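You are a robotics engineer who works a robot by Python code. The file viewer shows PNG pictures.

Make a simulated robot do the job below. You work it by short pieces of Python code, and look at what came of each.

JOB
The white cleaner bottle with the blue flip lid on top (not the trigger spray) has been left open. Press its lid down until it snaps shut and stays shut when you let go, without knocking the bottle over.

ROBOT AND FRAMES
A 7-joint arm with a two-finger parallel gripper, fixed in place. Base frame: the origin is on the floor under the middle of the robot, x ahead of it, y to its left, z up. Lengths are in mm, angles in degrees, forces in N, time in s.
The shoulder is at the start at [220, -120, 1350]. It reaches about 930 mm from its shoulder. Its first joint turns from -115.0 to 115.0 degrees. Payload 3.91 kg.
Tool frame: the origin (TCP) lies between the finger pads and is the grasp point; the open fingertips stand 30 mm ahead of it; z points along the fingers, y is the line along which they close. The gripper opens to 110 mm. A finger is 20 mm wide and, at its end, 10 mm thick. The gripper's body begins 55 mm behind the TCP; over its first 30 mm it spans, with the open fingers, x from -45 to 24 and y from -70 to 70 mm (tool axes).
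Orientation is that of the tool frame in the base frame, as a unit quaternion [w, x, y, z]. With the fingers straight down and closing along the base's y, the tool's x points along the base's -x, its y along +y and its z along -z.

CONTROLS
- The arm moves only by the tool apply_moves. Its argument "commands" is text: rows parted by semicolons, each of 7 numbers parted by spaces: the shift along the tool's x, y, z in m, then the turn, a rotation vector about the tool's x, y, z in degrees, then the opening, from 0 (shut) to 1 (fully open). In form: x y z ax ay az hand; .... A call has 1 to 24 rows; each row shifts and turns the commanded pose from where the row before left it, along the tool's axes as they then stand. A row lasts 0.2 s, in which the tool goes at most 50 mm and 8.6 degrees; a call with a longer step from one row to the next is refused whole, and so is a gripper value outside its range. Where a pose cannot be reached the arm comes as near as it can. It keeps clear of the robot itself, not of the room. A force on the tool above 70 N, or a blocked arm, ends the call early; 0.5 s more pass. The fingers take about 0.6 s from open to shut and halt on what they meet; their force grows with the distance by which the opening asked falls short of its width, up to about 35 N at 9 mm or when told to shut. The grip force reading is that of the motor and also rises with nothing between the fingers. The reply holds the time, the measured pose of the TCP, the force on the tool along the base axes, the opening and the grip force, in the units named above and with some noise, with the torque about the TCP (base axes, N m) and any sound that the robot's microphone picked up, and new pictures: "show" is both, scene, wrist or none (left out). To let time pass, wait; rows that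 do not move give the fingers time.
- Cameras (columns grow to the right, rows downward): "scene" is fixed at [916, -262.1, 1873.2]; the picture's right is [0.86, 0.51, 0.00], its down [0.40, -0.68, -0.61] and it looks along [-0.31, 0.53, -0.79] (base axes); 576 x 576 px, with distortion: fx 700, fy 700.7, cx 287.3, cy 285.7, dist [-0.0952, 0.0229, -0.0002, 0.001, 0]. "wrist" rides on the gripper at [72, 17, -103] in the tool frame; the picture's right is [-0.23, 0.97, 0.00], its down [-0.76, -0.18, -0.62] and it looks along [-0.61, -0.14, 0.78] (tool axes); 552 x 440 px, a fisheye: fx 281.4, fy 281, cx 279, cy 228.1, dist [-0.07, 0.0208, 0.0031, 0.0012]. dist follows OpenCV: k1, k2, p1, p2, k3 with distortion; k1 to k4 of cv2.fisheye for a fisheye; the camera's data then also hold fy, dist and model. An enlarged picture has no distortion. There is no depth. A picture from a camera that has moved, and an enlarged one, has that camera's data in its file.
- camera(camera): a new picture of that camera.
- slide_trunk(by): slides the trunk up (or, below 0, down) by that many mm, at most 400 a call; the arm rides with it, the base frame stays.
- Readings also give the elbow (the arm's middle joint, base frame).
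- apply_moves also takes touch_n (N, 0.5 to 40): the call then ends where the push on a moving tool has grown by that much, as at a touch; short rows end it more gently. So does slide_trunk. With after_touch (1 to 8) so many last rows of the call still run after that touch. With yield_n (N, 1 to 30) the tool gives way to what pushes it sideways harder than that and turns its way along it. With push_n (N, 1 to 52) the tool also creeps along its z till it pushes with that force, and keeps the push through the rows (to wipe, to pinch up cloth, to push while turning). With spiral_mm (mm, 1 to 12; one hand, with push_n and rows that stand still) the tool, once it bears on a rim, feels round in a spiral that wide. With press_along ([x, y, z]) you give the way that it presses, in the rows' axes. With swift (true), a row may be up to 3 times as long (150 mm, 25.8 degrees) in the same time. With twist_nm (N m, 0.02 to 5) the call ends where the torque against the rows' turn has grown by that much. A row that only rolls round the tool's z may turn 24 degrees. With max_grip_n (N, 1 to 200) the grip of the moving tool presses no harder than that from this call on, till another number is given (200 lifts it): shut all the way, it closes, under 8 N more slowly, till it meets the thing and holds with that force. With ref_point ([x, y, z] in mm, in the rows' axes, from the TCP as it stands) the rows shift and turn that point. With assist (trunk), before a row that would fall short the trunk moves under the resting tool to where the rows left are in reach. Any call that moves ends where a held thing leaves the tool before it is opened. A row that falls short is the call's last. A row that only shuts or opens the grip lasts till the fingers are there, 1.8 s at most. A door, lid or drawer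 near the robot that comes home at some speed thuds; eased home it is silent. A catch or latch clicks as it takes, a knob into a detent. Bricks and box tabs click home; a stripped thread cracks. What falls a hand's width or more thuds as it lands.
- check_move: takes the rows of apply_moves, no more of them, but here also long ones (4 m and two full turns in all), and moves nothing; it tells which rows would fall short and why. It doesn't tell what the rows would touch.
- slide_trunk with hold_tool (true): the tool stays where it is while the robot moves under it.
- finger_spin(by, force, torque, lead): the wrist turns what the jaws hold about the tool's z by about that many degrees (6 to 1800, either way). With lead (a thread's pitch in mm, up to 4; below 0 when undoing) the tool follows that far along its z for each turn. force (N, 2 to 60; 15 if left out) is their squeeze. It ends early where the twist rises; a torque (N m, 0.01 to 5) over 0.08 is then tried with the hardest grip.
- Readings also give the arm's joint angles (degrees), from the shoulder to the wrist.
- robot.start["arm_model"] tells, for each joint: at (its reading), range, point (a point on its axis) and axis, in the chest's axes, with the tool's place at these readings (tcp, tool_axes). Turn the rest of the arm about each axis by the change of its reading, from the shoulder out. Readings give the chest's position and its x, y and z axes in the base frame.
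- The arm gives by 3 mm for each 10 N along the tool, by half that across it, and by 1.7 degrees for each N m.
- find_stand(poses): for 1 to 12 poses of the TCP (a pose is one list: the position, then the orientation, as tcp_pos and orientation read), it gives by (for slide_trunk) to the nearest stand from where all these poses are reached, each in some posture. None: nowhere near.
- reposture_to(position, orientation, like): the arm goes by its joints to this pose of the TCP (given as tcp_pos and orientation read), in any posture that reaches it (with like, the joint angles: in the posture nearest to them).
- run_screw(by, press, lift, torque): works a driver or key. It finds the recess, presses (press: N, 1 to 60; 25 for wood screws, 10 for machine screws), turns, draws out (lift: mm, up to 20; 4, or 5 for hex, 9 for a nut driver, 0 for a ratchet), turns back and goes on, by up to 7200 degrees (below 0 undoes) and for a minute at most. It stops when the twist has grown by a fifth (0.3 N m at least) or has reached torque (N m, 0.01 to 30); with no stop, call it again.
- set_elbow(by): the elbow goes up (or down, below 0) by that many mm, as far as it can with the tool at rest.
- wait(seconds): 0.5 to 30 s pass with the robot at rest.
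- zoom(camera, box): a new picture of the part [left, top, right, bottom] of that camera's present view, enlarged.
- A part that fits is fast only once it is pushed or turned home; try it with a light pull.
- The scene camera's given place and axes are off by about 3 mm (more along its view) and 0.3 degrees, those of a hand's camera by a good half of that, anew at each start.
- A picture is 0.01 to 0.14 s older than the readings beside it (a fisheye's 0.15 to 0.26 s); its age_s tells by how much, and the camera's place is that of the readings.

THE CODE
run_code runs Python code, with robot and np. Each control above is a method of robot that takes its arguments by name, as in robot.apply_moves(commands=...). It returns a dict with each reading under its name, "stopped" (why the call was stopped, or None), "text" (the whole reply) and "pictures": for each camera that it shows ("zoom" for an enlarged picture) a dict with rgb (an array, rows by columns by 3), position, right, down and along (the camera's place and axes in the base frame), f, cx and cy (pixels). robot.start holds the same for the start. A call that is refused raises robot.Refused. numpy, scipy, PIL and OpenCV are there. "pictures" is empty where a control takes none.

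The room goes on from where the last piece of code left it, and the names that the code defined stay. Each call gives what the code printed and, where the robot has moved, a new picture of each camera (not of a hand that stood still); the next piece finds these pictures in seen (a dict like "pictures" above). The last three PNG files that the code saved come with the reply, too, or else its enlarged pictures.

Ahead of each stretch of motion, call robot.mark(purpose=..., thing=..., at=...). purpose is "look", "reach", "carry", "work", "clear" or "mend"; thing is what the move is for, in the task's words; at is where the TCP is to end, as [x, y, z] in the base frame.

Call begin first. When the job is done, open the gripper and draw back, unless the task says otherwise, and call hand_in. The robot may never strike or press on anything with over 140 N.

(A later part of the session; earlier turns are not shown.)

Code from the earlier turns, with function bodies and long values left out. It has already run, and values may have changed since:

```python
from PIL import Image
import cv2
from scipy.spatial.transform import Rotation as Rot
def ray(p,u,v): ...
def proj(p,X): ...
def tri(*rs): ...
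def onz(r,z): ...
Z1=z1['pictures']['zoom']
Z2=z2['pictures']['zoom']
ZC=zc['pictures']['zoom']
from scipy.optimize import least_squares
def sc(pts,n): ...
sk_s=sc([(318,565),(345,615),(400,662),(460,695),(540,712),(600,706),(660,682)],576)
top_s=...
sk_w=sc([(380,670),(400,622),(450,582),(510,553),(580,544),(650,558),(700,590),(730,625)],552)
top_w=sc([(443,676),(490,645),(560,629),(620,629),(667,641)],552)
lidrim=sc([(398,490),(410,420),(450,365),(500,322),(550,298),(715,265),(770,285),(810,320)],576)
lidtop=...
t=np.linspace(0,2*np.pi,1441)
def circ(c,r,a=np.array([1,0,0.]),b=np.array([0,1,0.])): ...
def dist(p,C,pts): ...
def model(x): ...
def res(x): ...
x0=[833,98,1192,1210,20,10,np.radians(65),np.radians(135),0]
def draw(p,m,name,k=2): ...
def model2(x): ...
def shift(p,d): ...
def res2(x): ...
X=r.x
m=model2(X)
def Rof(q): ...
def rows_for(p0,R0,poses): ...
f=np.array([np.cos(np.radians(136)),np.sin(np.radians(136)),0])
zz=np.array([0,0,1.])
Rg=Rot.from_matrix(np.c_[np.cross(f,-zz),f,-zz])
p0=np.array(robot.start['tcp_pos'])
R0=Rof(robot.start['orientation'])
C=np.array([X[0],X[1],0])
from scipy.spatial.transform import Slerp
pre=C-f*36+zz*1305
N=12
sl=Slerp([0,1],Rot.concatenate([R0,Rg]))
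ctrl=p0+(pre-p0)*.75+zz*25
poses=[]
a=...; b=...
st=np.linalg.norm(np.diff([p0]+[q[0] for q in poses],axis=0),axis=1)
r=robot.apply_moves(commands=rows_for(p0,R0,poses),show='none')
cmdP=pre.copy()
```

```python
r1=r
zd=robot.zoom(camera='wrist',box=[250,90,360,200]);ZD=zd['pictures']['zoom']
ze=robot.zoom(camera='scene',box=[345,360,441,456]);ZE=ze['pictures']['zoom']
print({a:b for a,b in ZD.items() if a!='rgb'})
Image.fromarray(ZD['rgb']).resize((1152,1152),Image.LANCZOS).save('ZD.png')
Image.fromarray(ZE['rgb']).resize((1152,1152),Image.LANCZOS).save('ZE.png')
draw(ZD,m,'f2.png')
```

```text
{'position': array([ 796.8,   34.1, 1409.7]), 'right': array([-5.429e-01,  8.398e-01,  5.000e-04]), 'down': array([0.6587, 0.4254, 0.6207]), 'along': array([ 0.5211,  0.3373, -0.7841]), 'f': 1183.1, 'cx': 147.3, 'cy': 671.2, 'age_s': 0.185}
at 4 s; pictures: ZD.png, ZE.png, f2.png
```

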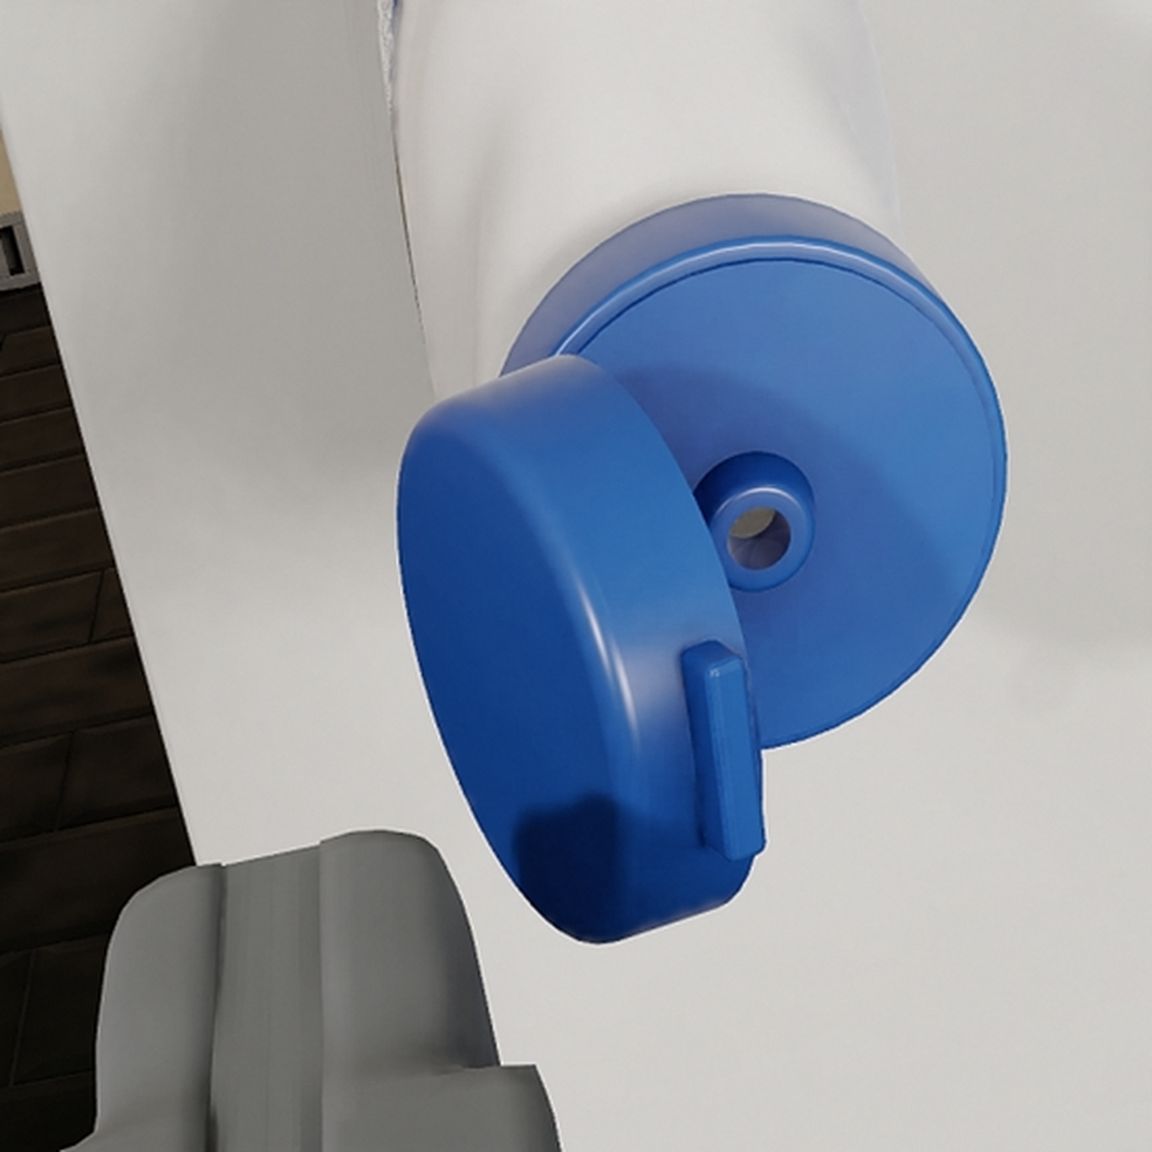

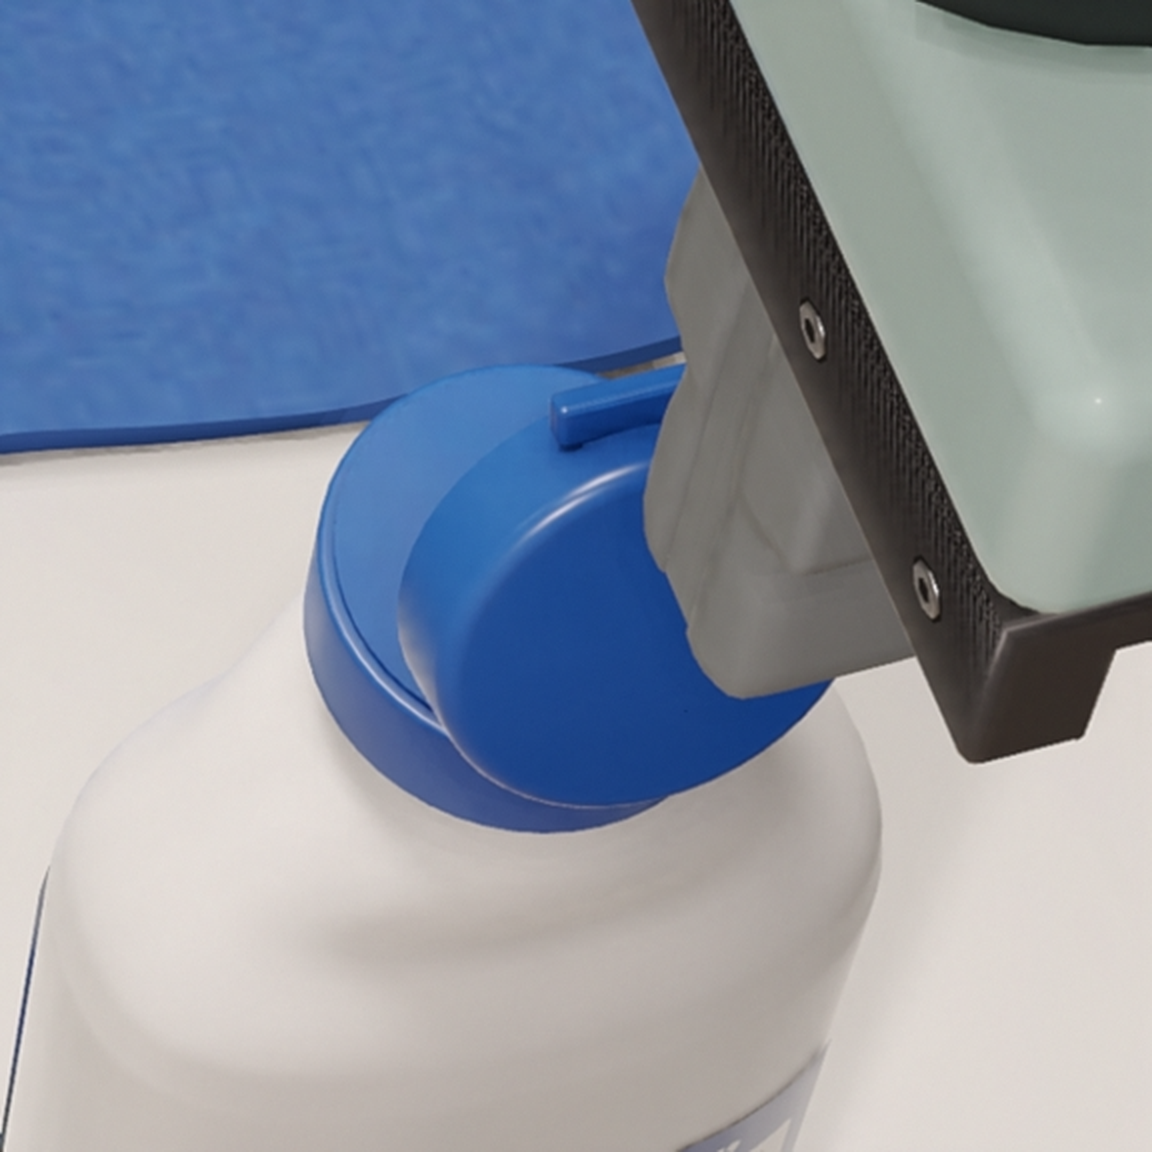

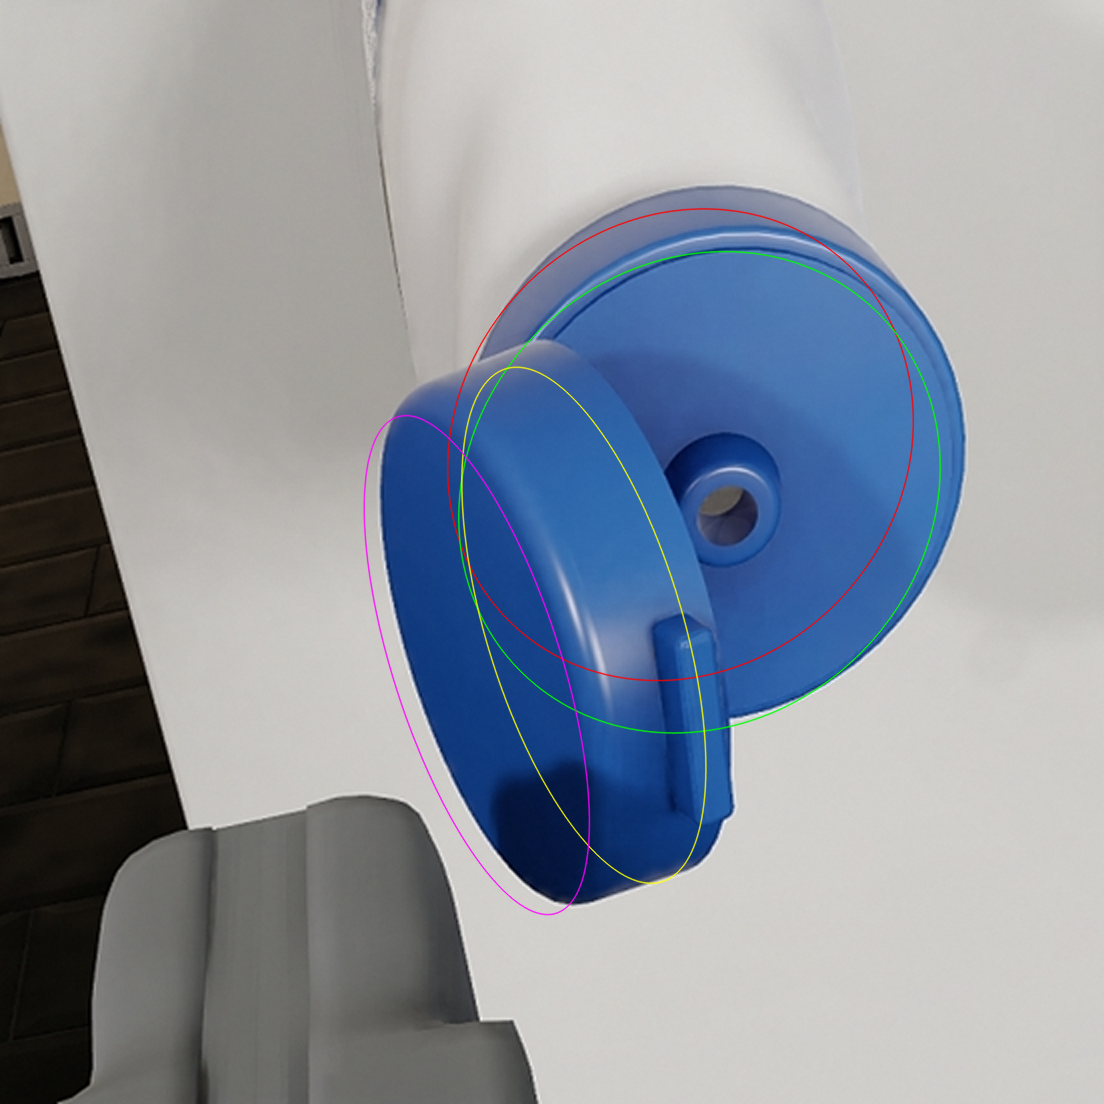

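```python
sk_d=sc([(502,372),(540,305),(600,243),(670,206),(750,194),(830,207),(890,240)],552)
top_d=sc([(555,350),(610,295),(690,250),(780,235),(860,252),(940,305),(990,380),(1006,460),(995,550),(955,640),(880,708),(820,735),(770,748)],552)
rim_d=sc([(580,358),(630,395),(670,455),(705,525),(730,590),(745,645),(752,868),(738,895)],552)
lt_d=sc([(412,435),(398,500),(402,580),(425,680),(460,770),(505,860),(550,922),(590,942),(500,475),(570,585),(612,670),(632,735)],552)
def res3(x):
    m=model2(x);A=shift(Z1,x[10:13]);B=shift(ZC,x[13:16])
    return np.r_[dist(A,m['sk'],sk_s),dist(A,m['top'],top_s),dist(B,m['sk'],sk_w),dist(B,m['top'],top_w),dist(A,m['rim'],lidrim),dist(A,m['lt'],lidtop),
      dist(ZD,m['sk'],sk_d),dist(ZD,m['top'],top_d),dist(ZD,m['rim'],rim_d),dist(ZD,m['lt'],lt_d),x[8:10]*.5,x[10:13]*.3,x[13:16]*.6,(x[7]-np.radians(136))*100]
r=least_squares(res3,np.r_[X[:13],0,0,0],x_scale=[1,1,1,1,1,1,.05,.05]+[1]*8);X3=r.x
print(X3[:6],np.degrees(X3[6:8]),X3[8:],np.round(r.fun,1))
m=model2(X3);draw(ZD,m,'f2.png')
print('H',m['H'])
Rt=Rof(r1['orientation']);pt=np.array(r1['tcp_pos'])
# finger outline in tool frame, on the plane x=+10
for px in [(222,866),(322,845),(380,830),(435,845),(465,900),(497,1062),(535,1067),(160,875),(120,912),(97,1130)]:
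    o,d=ray(ZD,*sc([px],552)[0]);o=Rt.inv().apply(o-pt);d=Rt.inv().apply(d)
    print(px,(o+d*(10-o[0])/d[0]).round(1))
W1=seen['wrist']
zf=robot.zoom(camera='wrist',box=[255,45,365,155]);ZF=zf['pictures']['zoom']
Image.fromarray(ZF['rgb']).resize((1152,1152),Image.LANCZOS).save('ZF.png')
```

```text
[ 832.84069335   98.30464373 1203.79107197 1215.97979179   20.21063268
    9.29465299] [ 69.10409746 135.97179927] [-2.24597256  3.43097725  0.73374094  4.60992133  1.20700294  0.10858973
 -0.85824166  1.76312816] [-0.9  0.3 -1.3 -0.2  0.9  0.9  0.7  0.3  0.7  0.5 -0.6 -0.9 -0.5  0.1
  0.2 -0.8 -0.7  0.2 -1.6 -0.1 -1.   0.9  1.2  0.  -1.6 -0.  -0.3  1.4
  0.3 -0.1 -0.9 -0.   2.9  1.3  0.1 -2.8 -0.9 -1.  -0.3 -0.1  1.9  1.6
  1.1 -0.1 -1.6 -2.4  0.3  1.   1.1  2.1 -1.1 -0.7  0.8  1.1 -0.1 -0.4
 -0.7 -0.2  0.3  1.4  1.4  0.  -0.9 -0.4 -0.5  0.4  3.1  1.7 -0.4 -1.1
  2.   1.8  0.1 -0.4 -0.4 -0.9 -1.3 -0.3 -1.1 -0.7  0.2  0.1 -1.1 -0.7
  0.7 -0.8 -6.5 -2.9  2.   3.4 -1.1  1.7  0.2  1.4  0.4  0.1 -0.5  1.1
 -0. ]
H [ 845.75724455   85.81898323 1219.41076904]
(222, 866) [10.  -2.8 29.7]
(322, 845) [10.   3.3 29.7]
(380, 830) [10.   6.8 30. ]
(435, 845) [10.   9.9 26.6]
(465, 900) [10.  11.2 19.2]
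(497, 1062) [10.  11.9  1.7]
(535, 1067) [10.  13.7  0.5]
(160, 875) [10.  -6.6 30.3]
(120, 912) [10.  -8.8 26.6]
(97, 1130) [10.  -8.6  2.8]
at 4 s; pictures: f2.png, ZF.png
```

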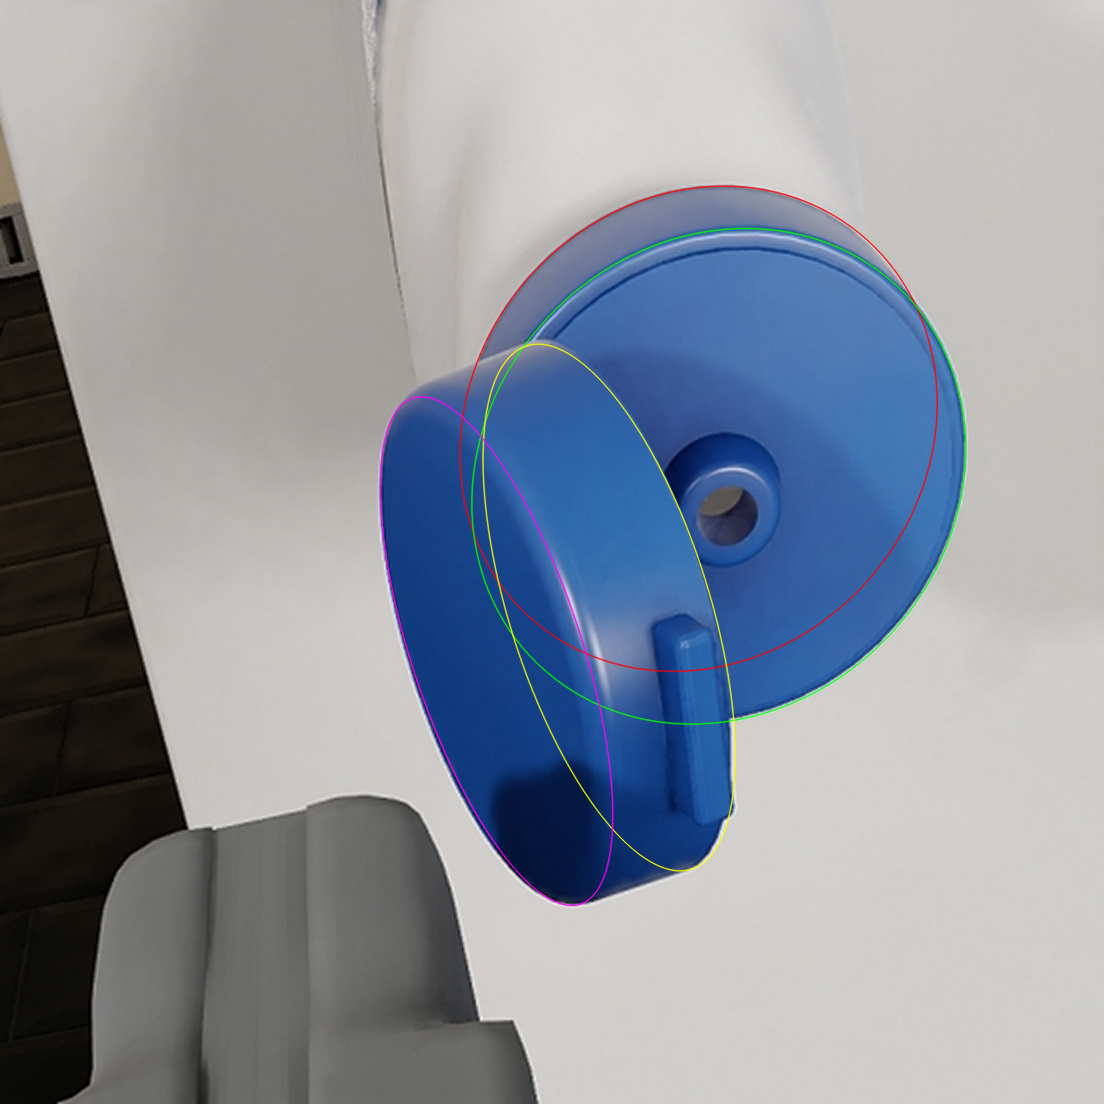

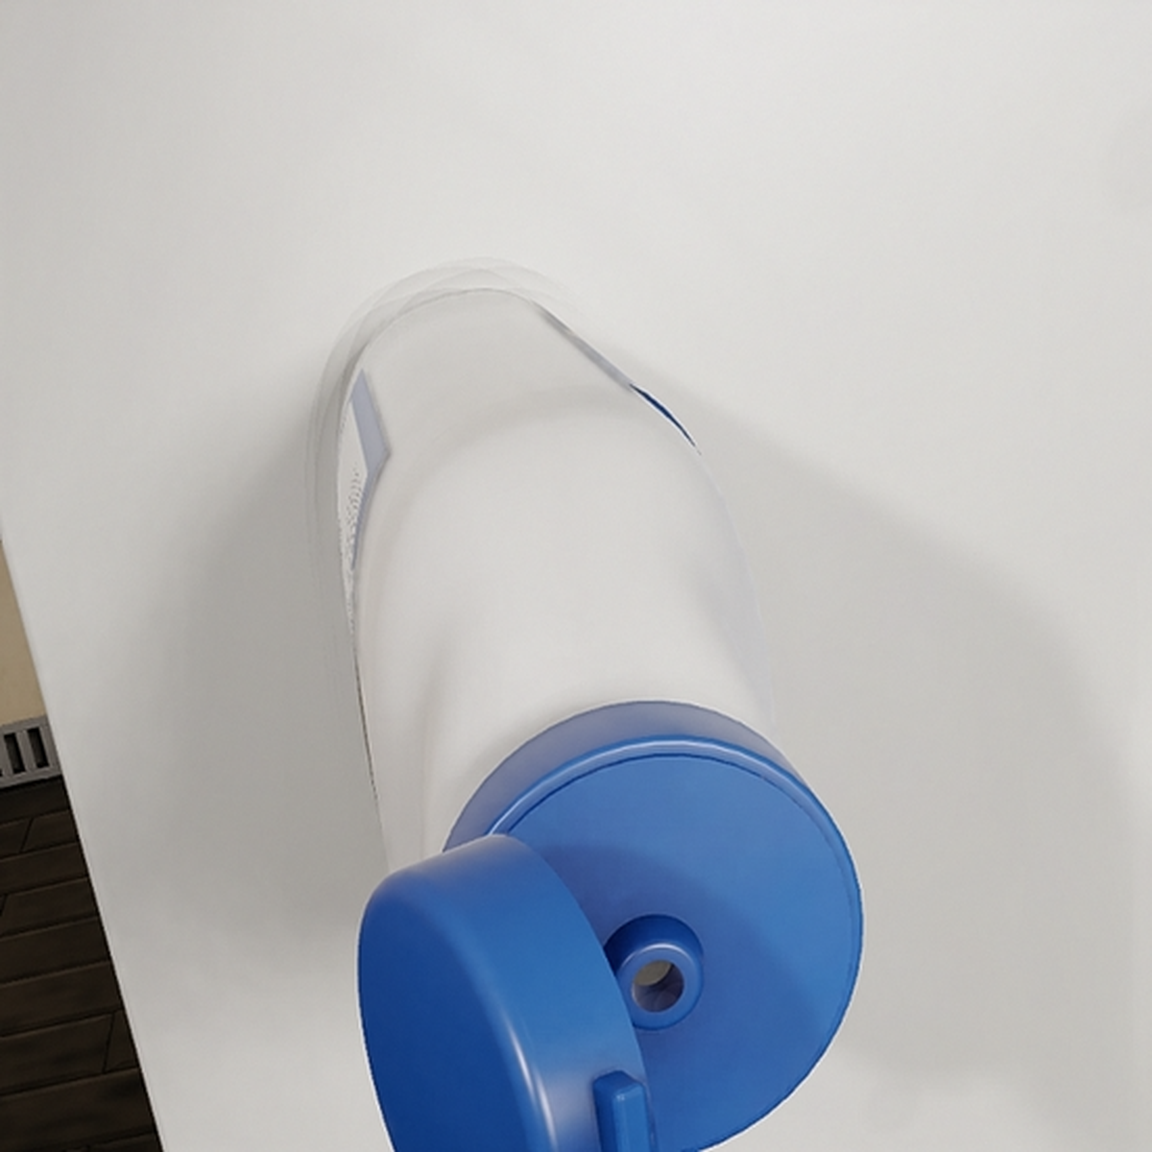

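```python
C=np.array([X3[0],X3[1],0]);s=np.cross(zz,f)
def tcp_for(th,u):
    th=np.radians(th)
    ff=-19.4+u*np.cos(th)-(8.5+3)*np.sin(th)-7
    z=1218.4+u*np.sin(th)+(8.5+3)*np.cos(th)+27
    return C+f*ff+zz*z
cur=np.array(r1['tcp_pos'])
app=[C-f*35.5+zz*1297,C-f*33.5+zz*1289,C-f*30+zz*1283.5]
arc=[tcp_for(th,u) for th,u in [(70,33.5),(63,33.2),(56,32.8),(49,32.3),(42,31.8),(35,31.2),(28,30.6),(21,30),(15,29.5)]]
for P in app+arc: print(round((P-C)@f,1),round((P-C)@s,1),round(P[2],1))
robot.mark(purpose='reach',thing='blue flip lid of the white cleaner bottle',at=app[-1].round(1).tolist())
robot.mark(purpose='work',thing='blue flip lid of the white cleaner bottle',at=arc[-1].round(1).tolist())
r2=robot.apply_moves(commands=rows_for(cmdP,Rg,[(P,Rg,0) for P in app+arc]),touch_n=3,show='none');print(r2['text'])
cmdP=arc[-1]
def fs(r):
    p=np.array(r['tcp_pos']);F=np.array(r['contact_force']);print('f,s,z',round((p-C)@f,1),round((p-C)@s,1),p[2],'F',round(F@f,1),round(F@s,1),F[2])
fs(r2)
zg=robot.zoom(camera='wrist',box=[225,100,345,220]);zh=robot.zoom(camera='scene',box=[300,360,470,530])
```

```text
-35.5 0.0 1297.0
-33.5 -0.0 1289.0
-30.0 0.0 1283.5
-25.7 -0.0 1280.8
-21.6 -0.0 1280.2
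-17.6 0.0 1279.0
-13.9 -0.0 1277.3
-10.5 -0.0 1275.2
-7.4 -0.0 1272.7
-4.8 0.0 1269.9
-2.5 0.0 1266.9
-0.9 0.0 1264.1
time: 6.6
tcp_pos: [832.1, 99.5, 1264.7]
orientation: [-0.001, -0.39, 0.921, 0.0]
contact_force: [0.2, 0.3, -0.5]
wrist_torque: [-0.01, 0.0, 0.02]
width: 0.0
grasp_force: 27.4
joint angles: [-27.0, 51.8, -15.1, 60.6, 12.6, 69.1, -32.9]
elbow: [511.7, 15.8, 1559.5]
joints allow a turn about the tool's z of: [220.0, -160.0]
trunk travel left (down, up): [-925.0, 65.0]
chest position: [221.4, -0.7, 1350.5]
chest axes: [[1.0, 0.0, -0.0012], [0.0, 1.0, 0.0001], [0.0012, -0.0001, 1.0]]
f,s,z 1.4 -0.3 1264.7 F 0.1 -0.4 -0.5
at 7 s; pictures: scene, wrist, 016_zoom.png, 017_zoom.png
```

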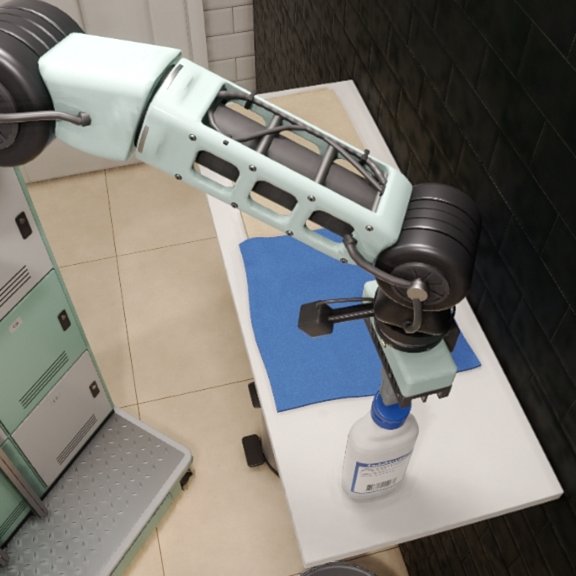

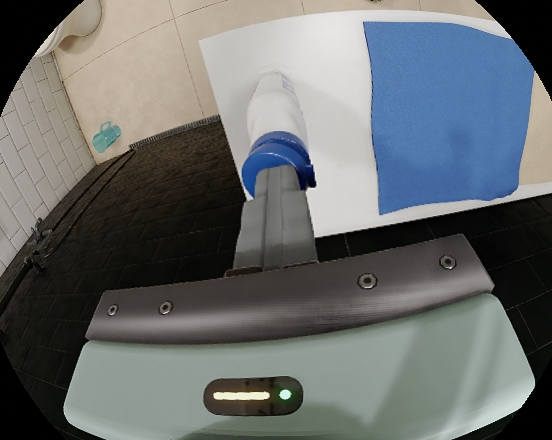

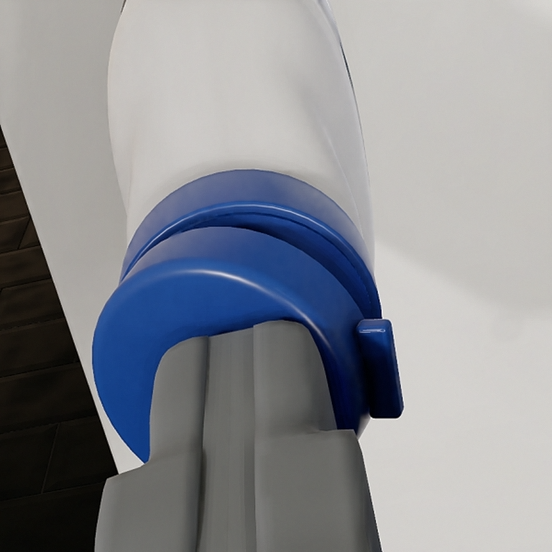

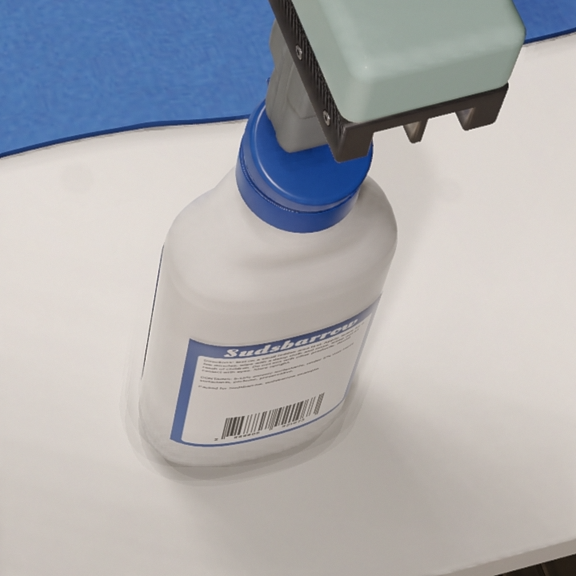

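```python
steps=[2.5,2.5,2,1.5,1.5,1.5,1.2,1.2,1.2,1.2]
end=cmdP-zz*sum(steps)
robot.mark(purpose='work',thing='blue flip lid of the white cleaner bottle',at=end.round(1).tolist())
r3=robot.apply_moves(commands='; '.join('0 0 %.4f 0 0 0 0'%(d/1000) for d in steps),touch_n=20,show='none');print(r3['text']);fs(r3)
zg=robot.zoom(camera='wrist',box=[225,100,345,220]);zh=robot.zoom(camera='scene',box=[345,370,441,466])
```

```text
time: 8.8
tcp_pos: [832.0, 98.9, 1254.9]
orientation: [0.0, -0.39, 0.921, 0.0]
contact_force: [-0.9, -0.6, 12.9]
wrist_torque: [-0.05, 0.04, 0.0]
width: 0.0
grasp_force: 27.8
joint angles: [-26.9, 52.2, -14.8, 61.7, 12.6, 67.5, -33.1]
elbow: [511.4, 18.2, 1556.7]
joints allow a turn about the tool's z of: [230.0, -160.0]
trunk travel left (down, up): [-925.0, 65.0]
chest position: [222.2, -0.0, 1350.9]
chest axes: [[1.0, 0.0, -0.0007], [0.0, 1.0, 0.0002], [0.0007, -0.0002, 1.0]]
heard: click
f,s,z 1.0 0.2 1254.9 F 0.2 1.1 12.9
at 9 s; pictures: scene, wrist, 020_zoom.png, 021_zoom.png
```

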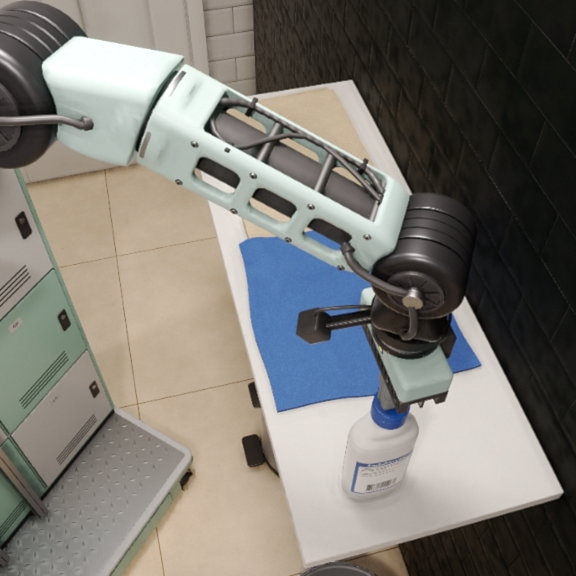

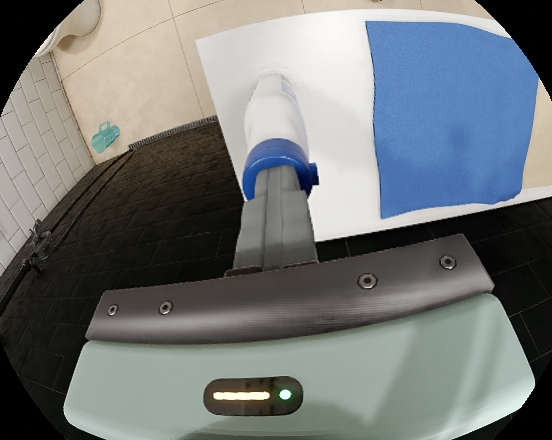

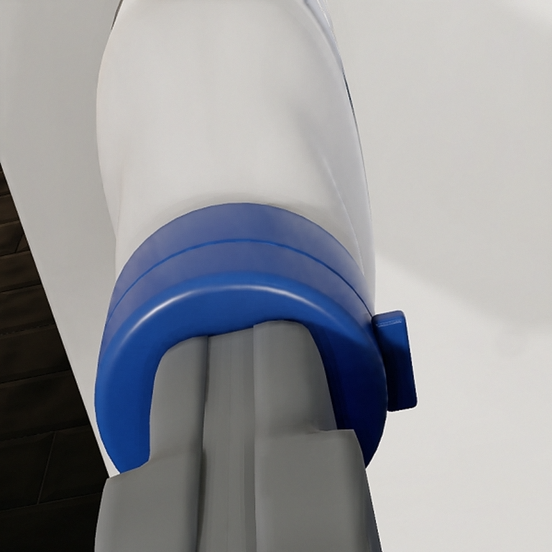

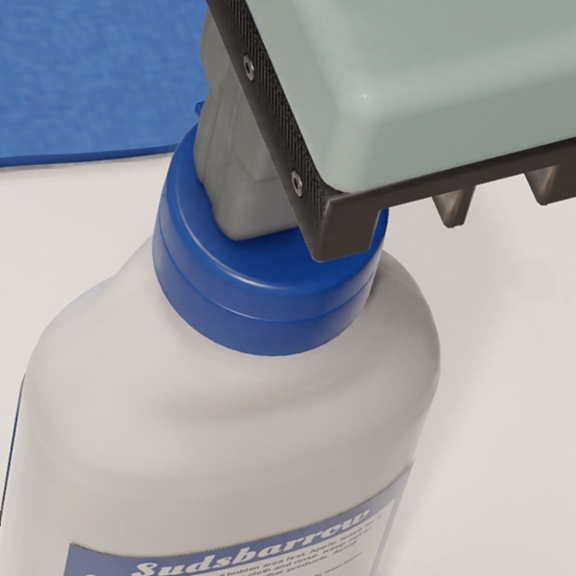

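```python
cmdP=end
back=np.array([-1,0,0.])
path=[(6,0,0),(18,0,0),(38,2,0),(62,10,.25),(86,24,.5),(106,42,.75),(119,58,1),(124,66,1)]
poses=[(cmdP+zz*a+back*b,Rg,g) for a,b,g in path]
robot.mark(purpose='clear',thing='white cleaner bottle',at=poses[-1][0].round(1).tolist())
r4=robot.apply_moves(commands=rows_for(cmdP,Rg,poses),show='none');print(r4['text'])
r5=robot.wait(seconds=1.5);print(r5['text'])
zh=robot.zoom(camera='scene',box=[345,370,441,466]);zi=robot.zoom(camera='scene',box=[300,360,470,530])
wp=robot.camera(camera='wrist')['pictures']['wrist'];q=proj(wp,C+zz*1215)[0];print(q)
zg=robot.zoom(camera='wrist',box=[int(q[0]-40),int(q[1]-45),int(q[0]+40),int(q[1]+35)])
```

```text
time: 10.8
tcp_pos: [764.6, 99.0, 1374.0]
orientation: [0.0, -0.39, 0.921, 0.001]
contact_force: [0.7, 0.6, 1.2]
wrist_torque: [0.01, -0.03, 0.01]
width: 109.7
grasp_force: 0.1
joint angles: [-30.8, 36.0, -15.2, 71.5, 9.3, 73.7, -30.1]
elbow: [442.8, 3.2, 1640.0]
joints allow a turn about the tool's z of: [230.0, -160.0]
trunk travel left (down, up): [-925.0, 65.0]
chest position: [222.6, 0.1, 1350.7]
chest axes: [[1.0, 0.0, -0.001], [0.0, 1.0, 0.0002], [0.001, -0.0002, 1.0]]
time: 12.3
tcp_pos: [764.9, 99.2, 1374.0]
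orientation: [0.0, -0.39, 0.921, 0.001]
contact_force: [0.2, 0.6, -0.7]
mean force: [-0.1, 0.15, -0.07]
wrist_torque: [-0.01, 0.03, -0.04]
width: 109.7
grasp_force: 0.0
joint angles: [-30.8, 36.0, -15.2, 71.4, 9.3, 73.8, -30.1]
elbow: [442.8, 3.2, 1640.0]
trunk travel left (down, up): [-925.0, 65.0]
chest position: [222.6, 0.1, 1350.7]
chest axes: [[1.0, 0.0, -0.0011], [0.0, 1.0, 0.0002], [0.0011, -0.0002, 1.0]]
[244.82764471 168.6317287 ]
at 12 s; pictures: scene, wrist, 025_zoom.png, 026_zoom.png, 028_zoom.png
```

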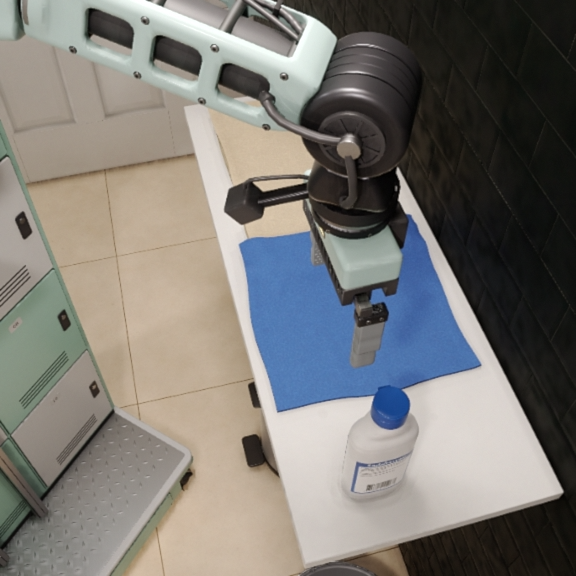

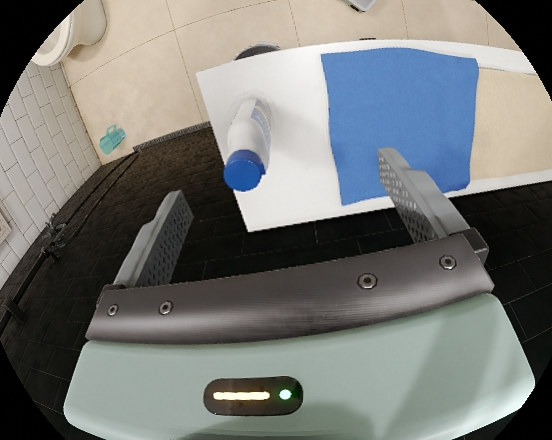

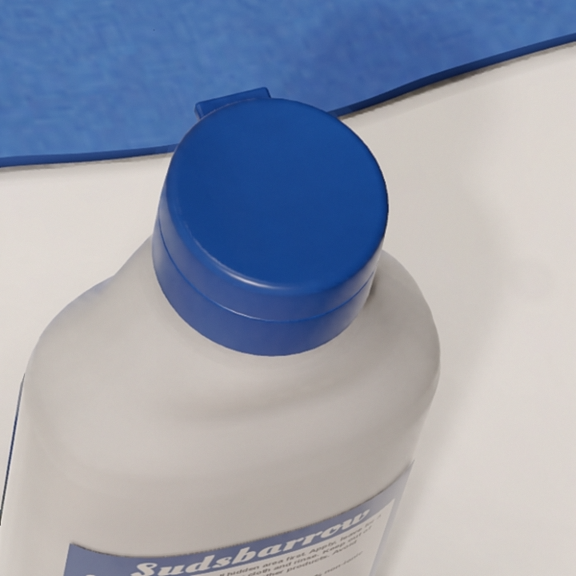

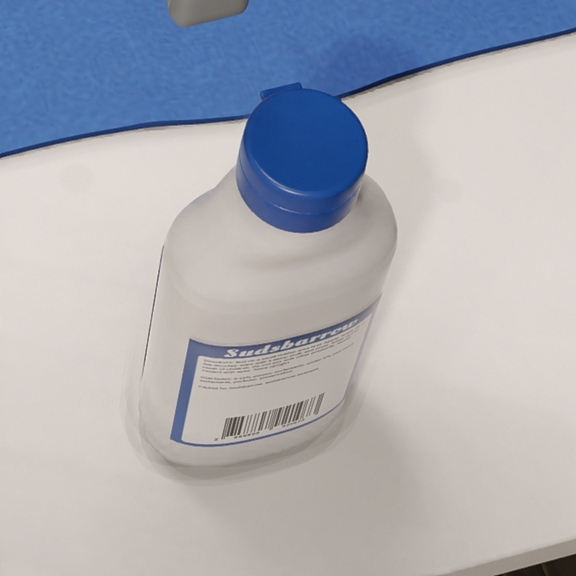

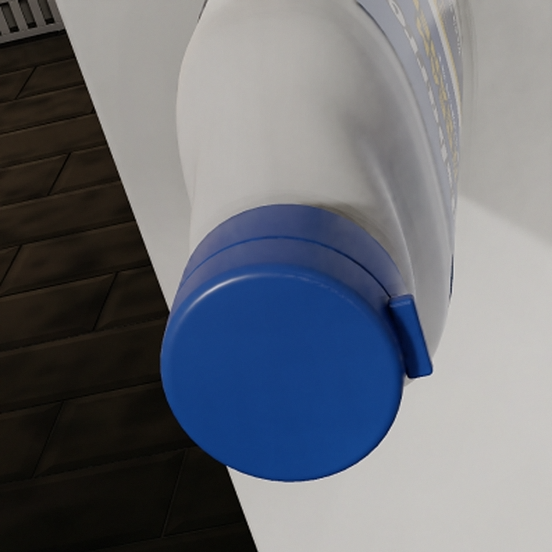

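Request:
hand_in()

```text
Handed in.
```

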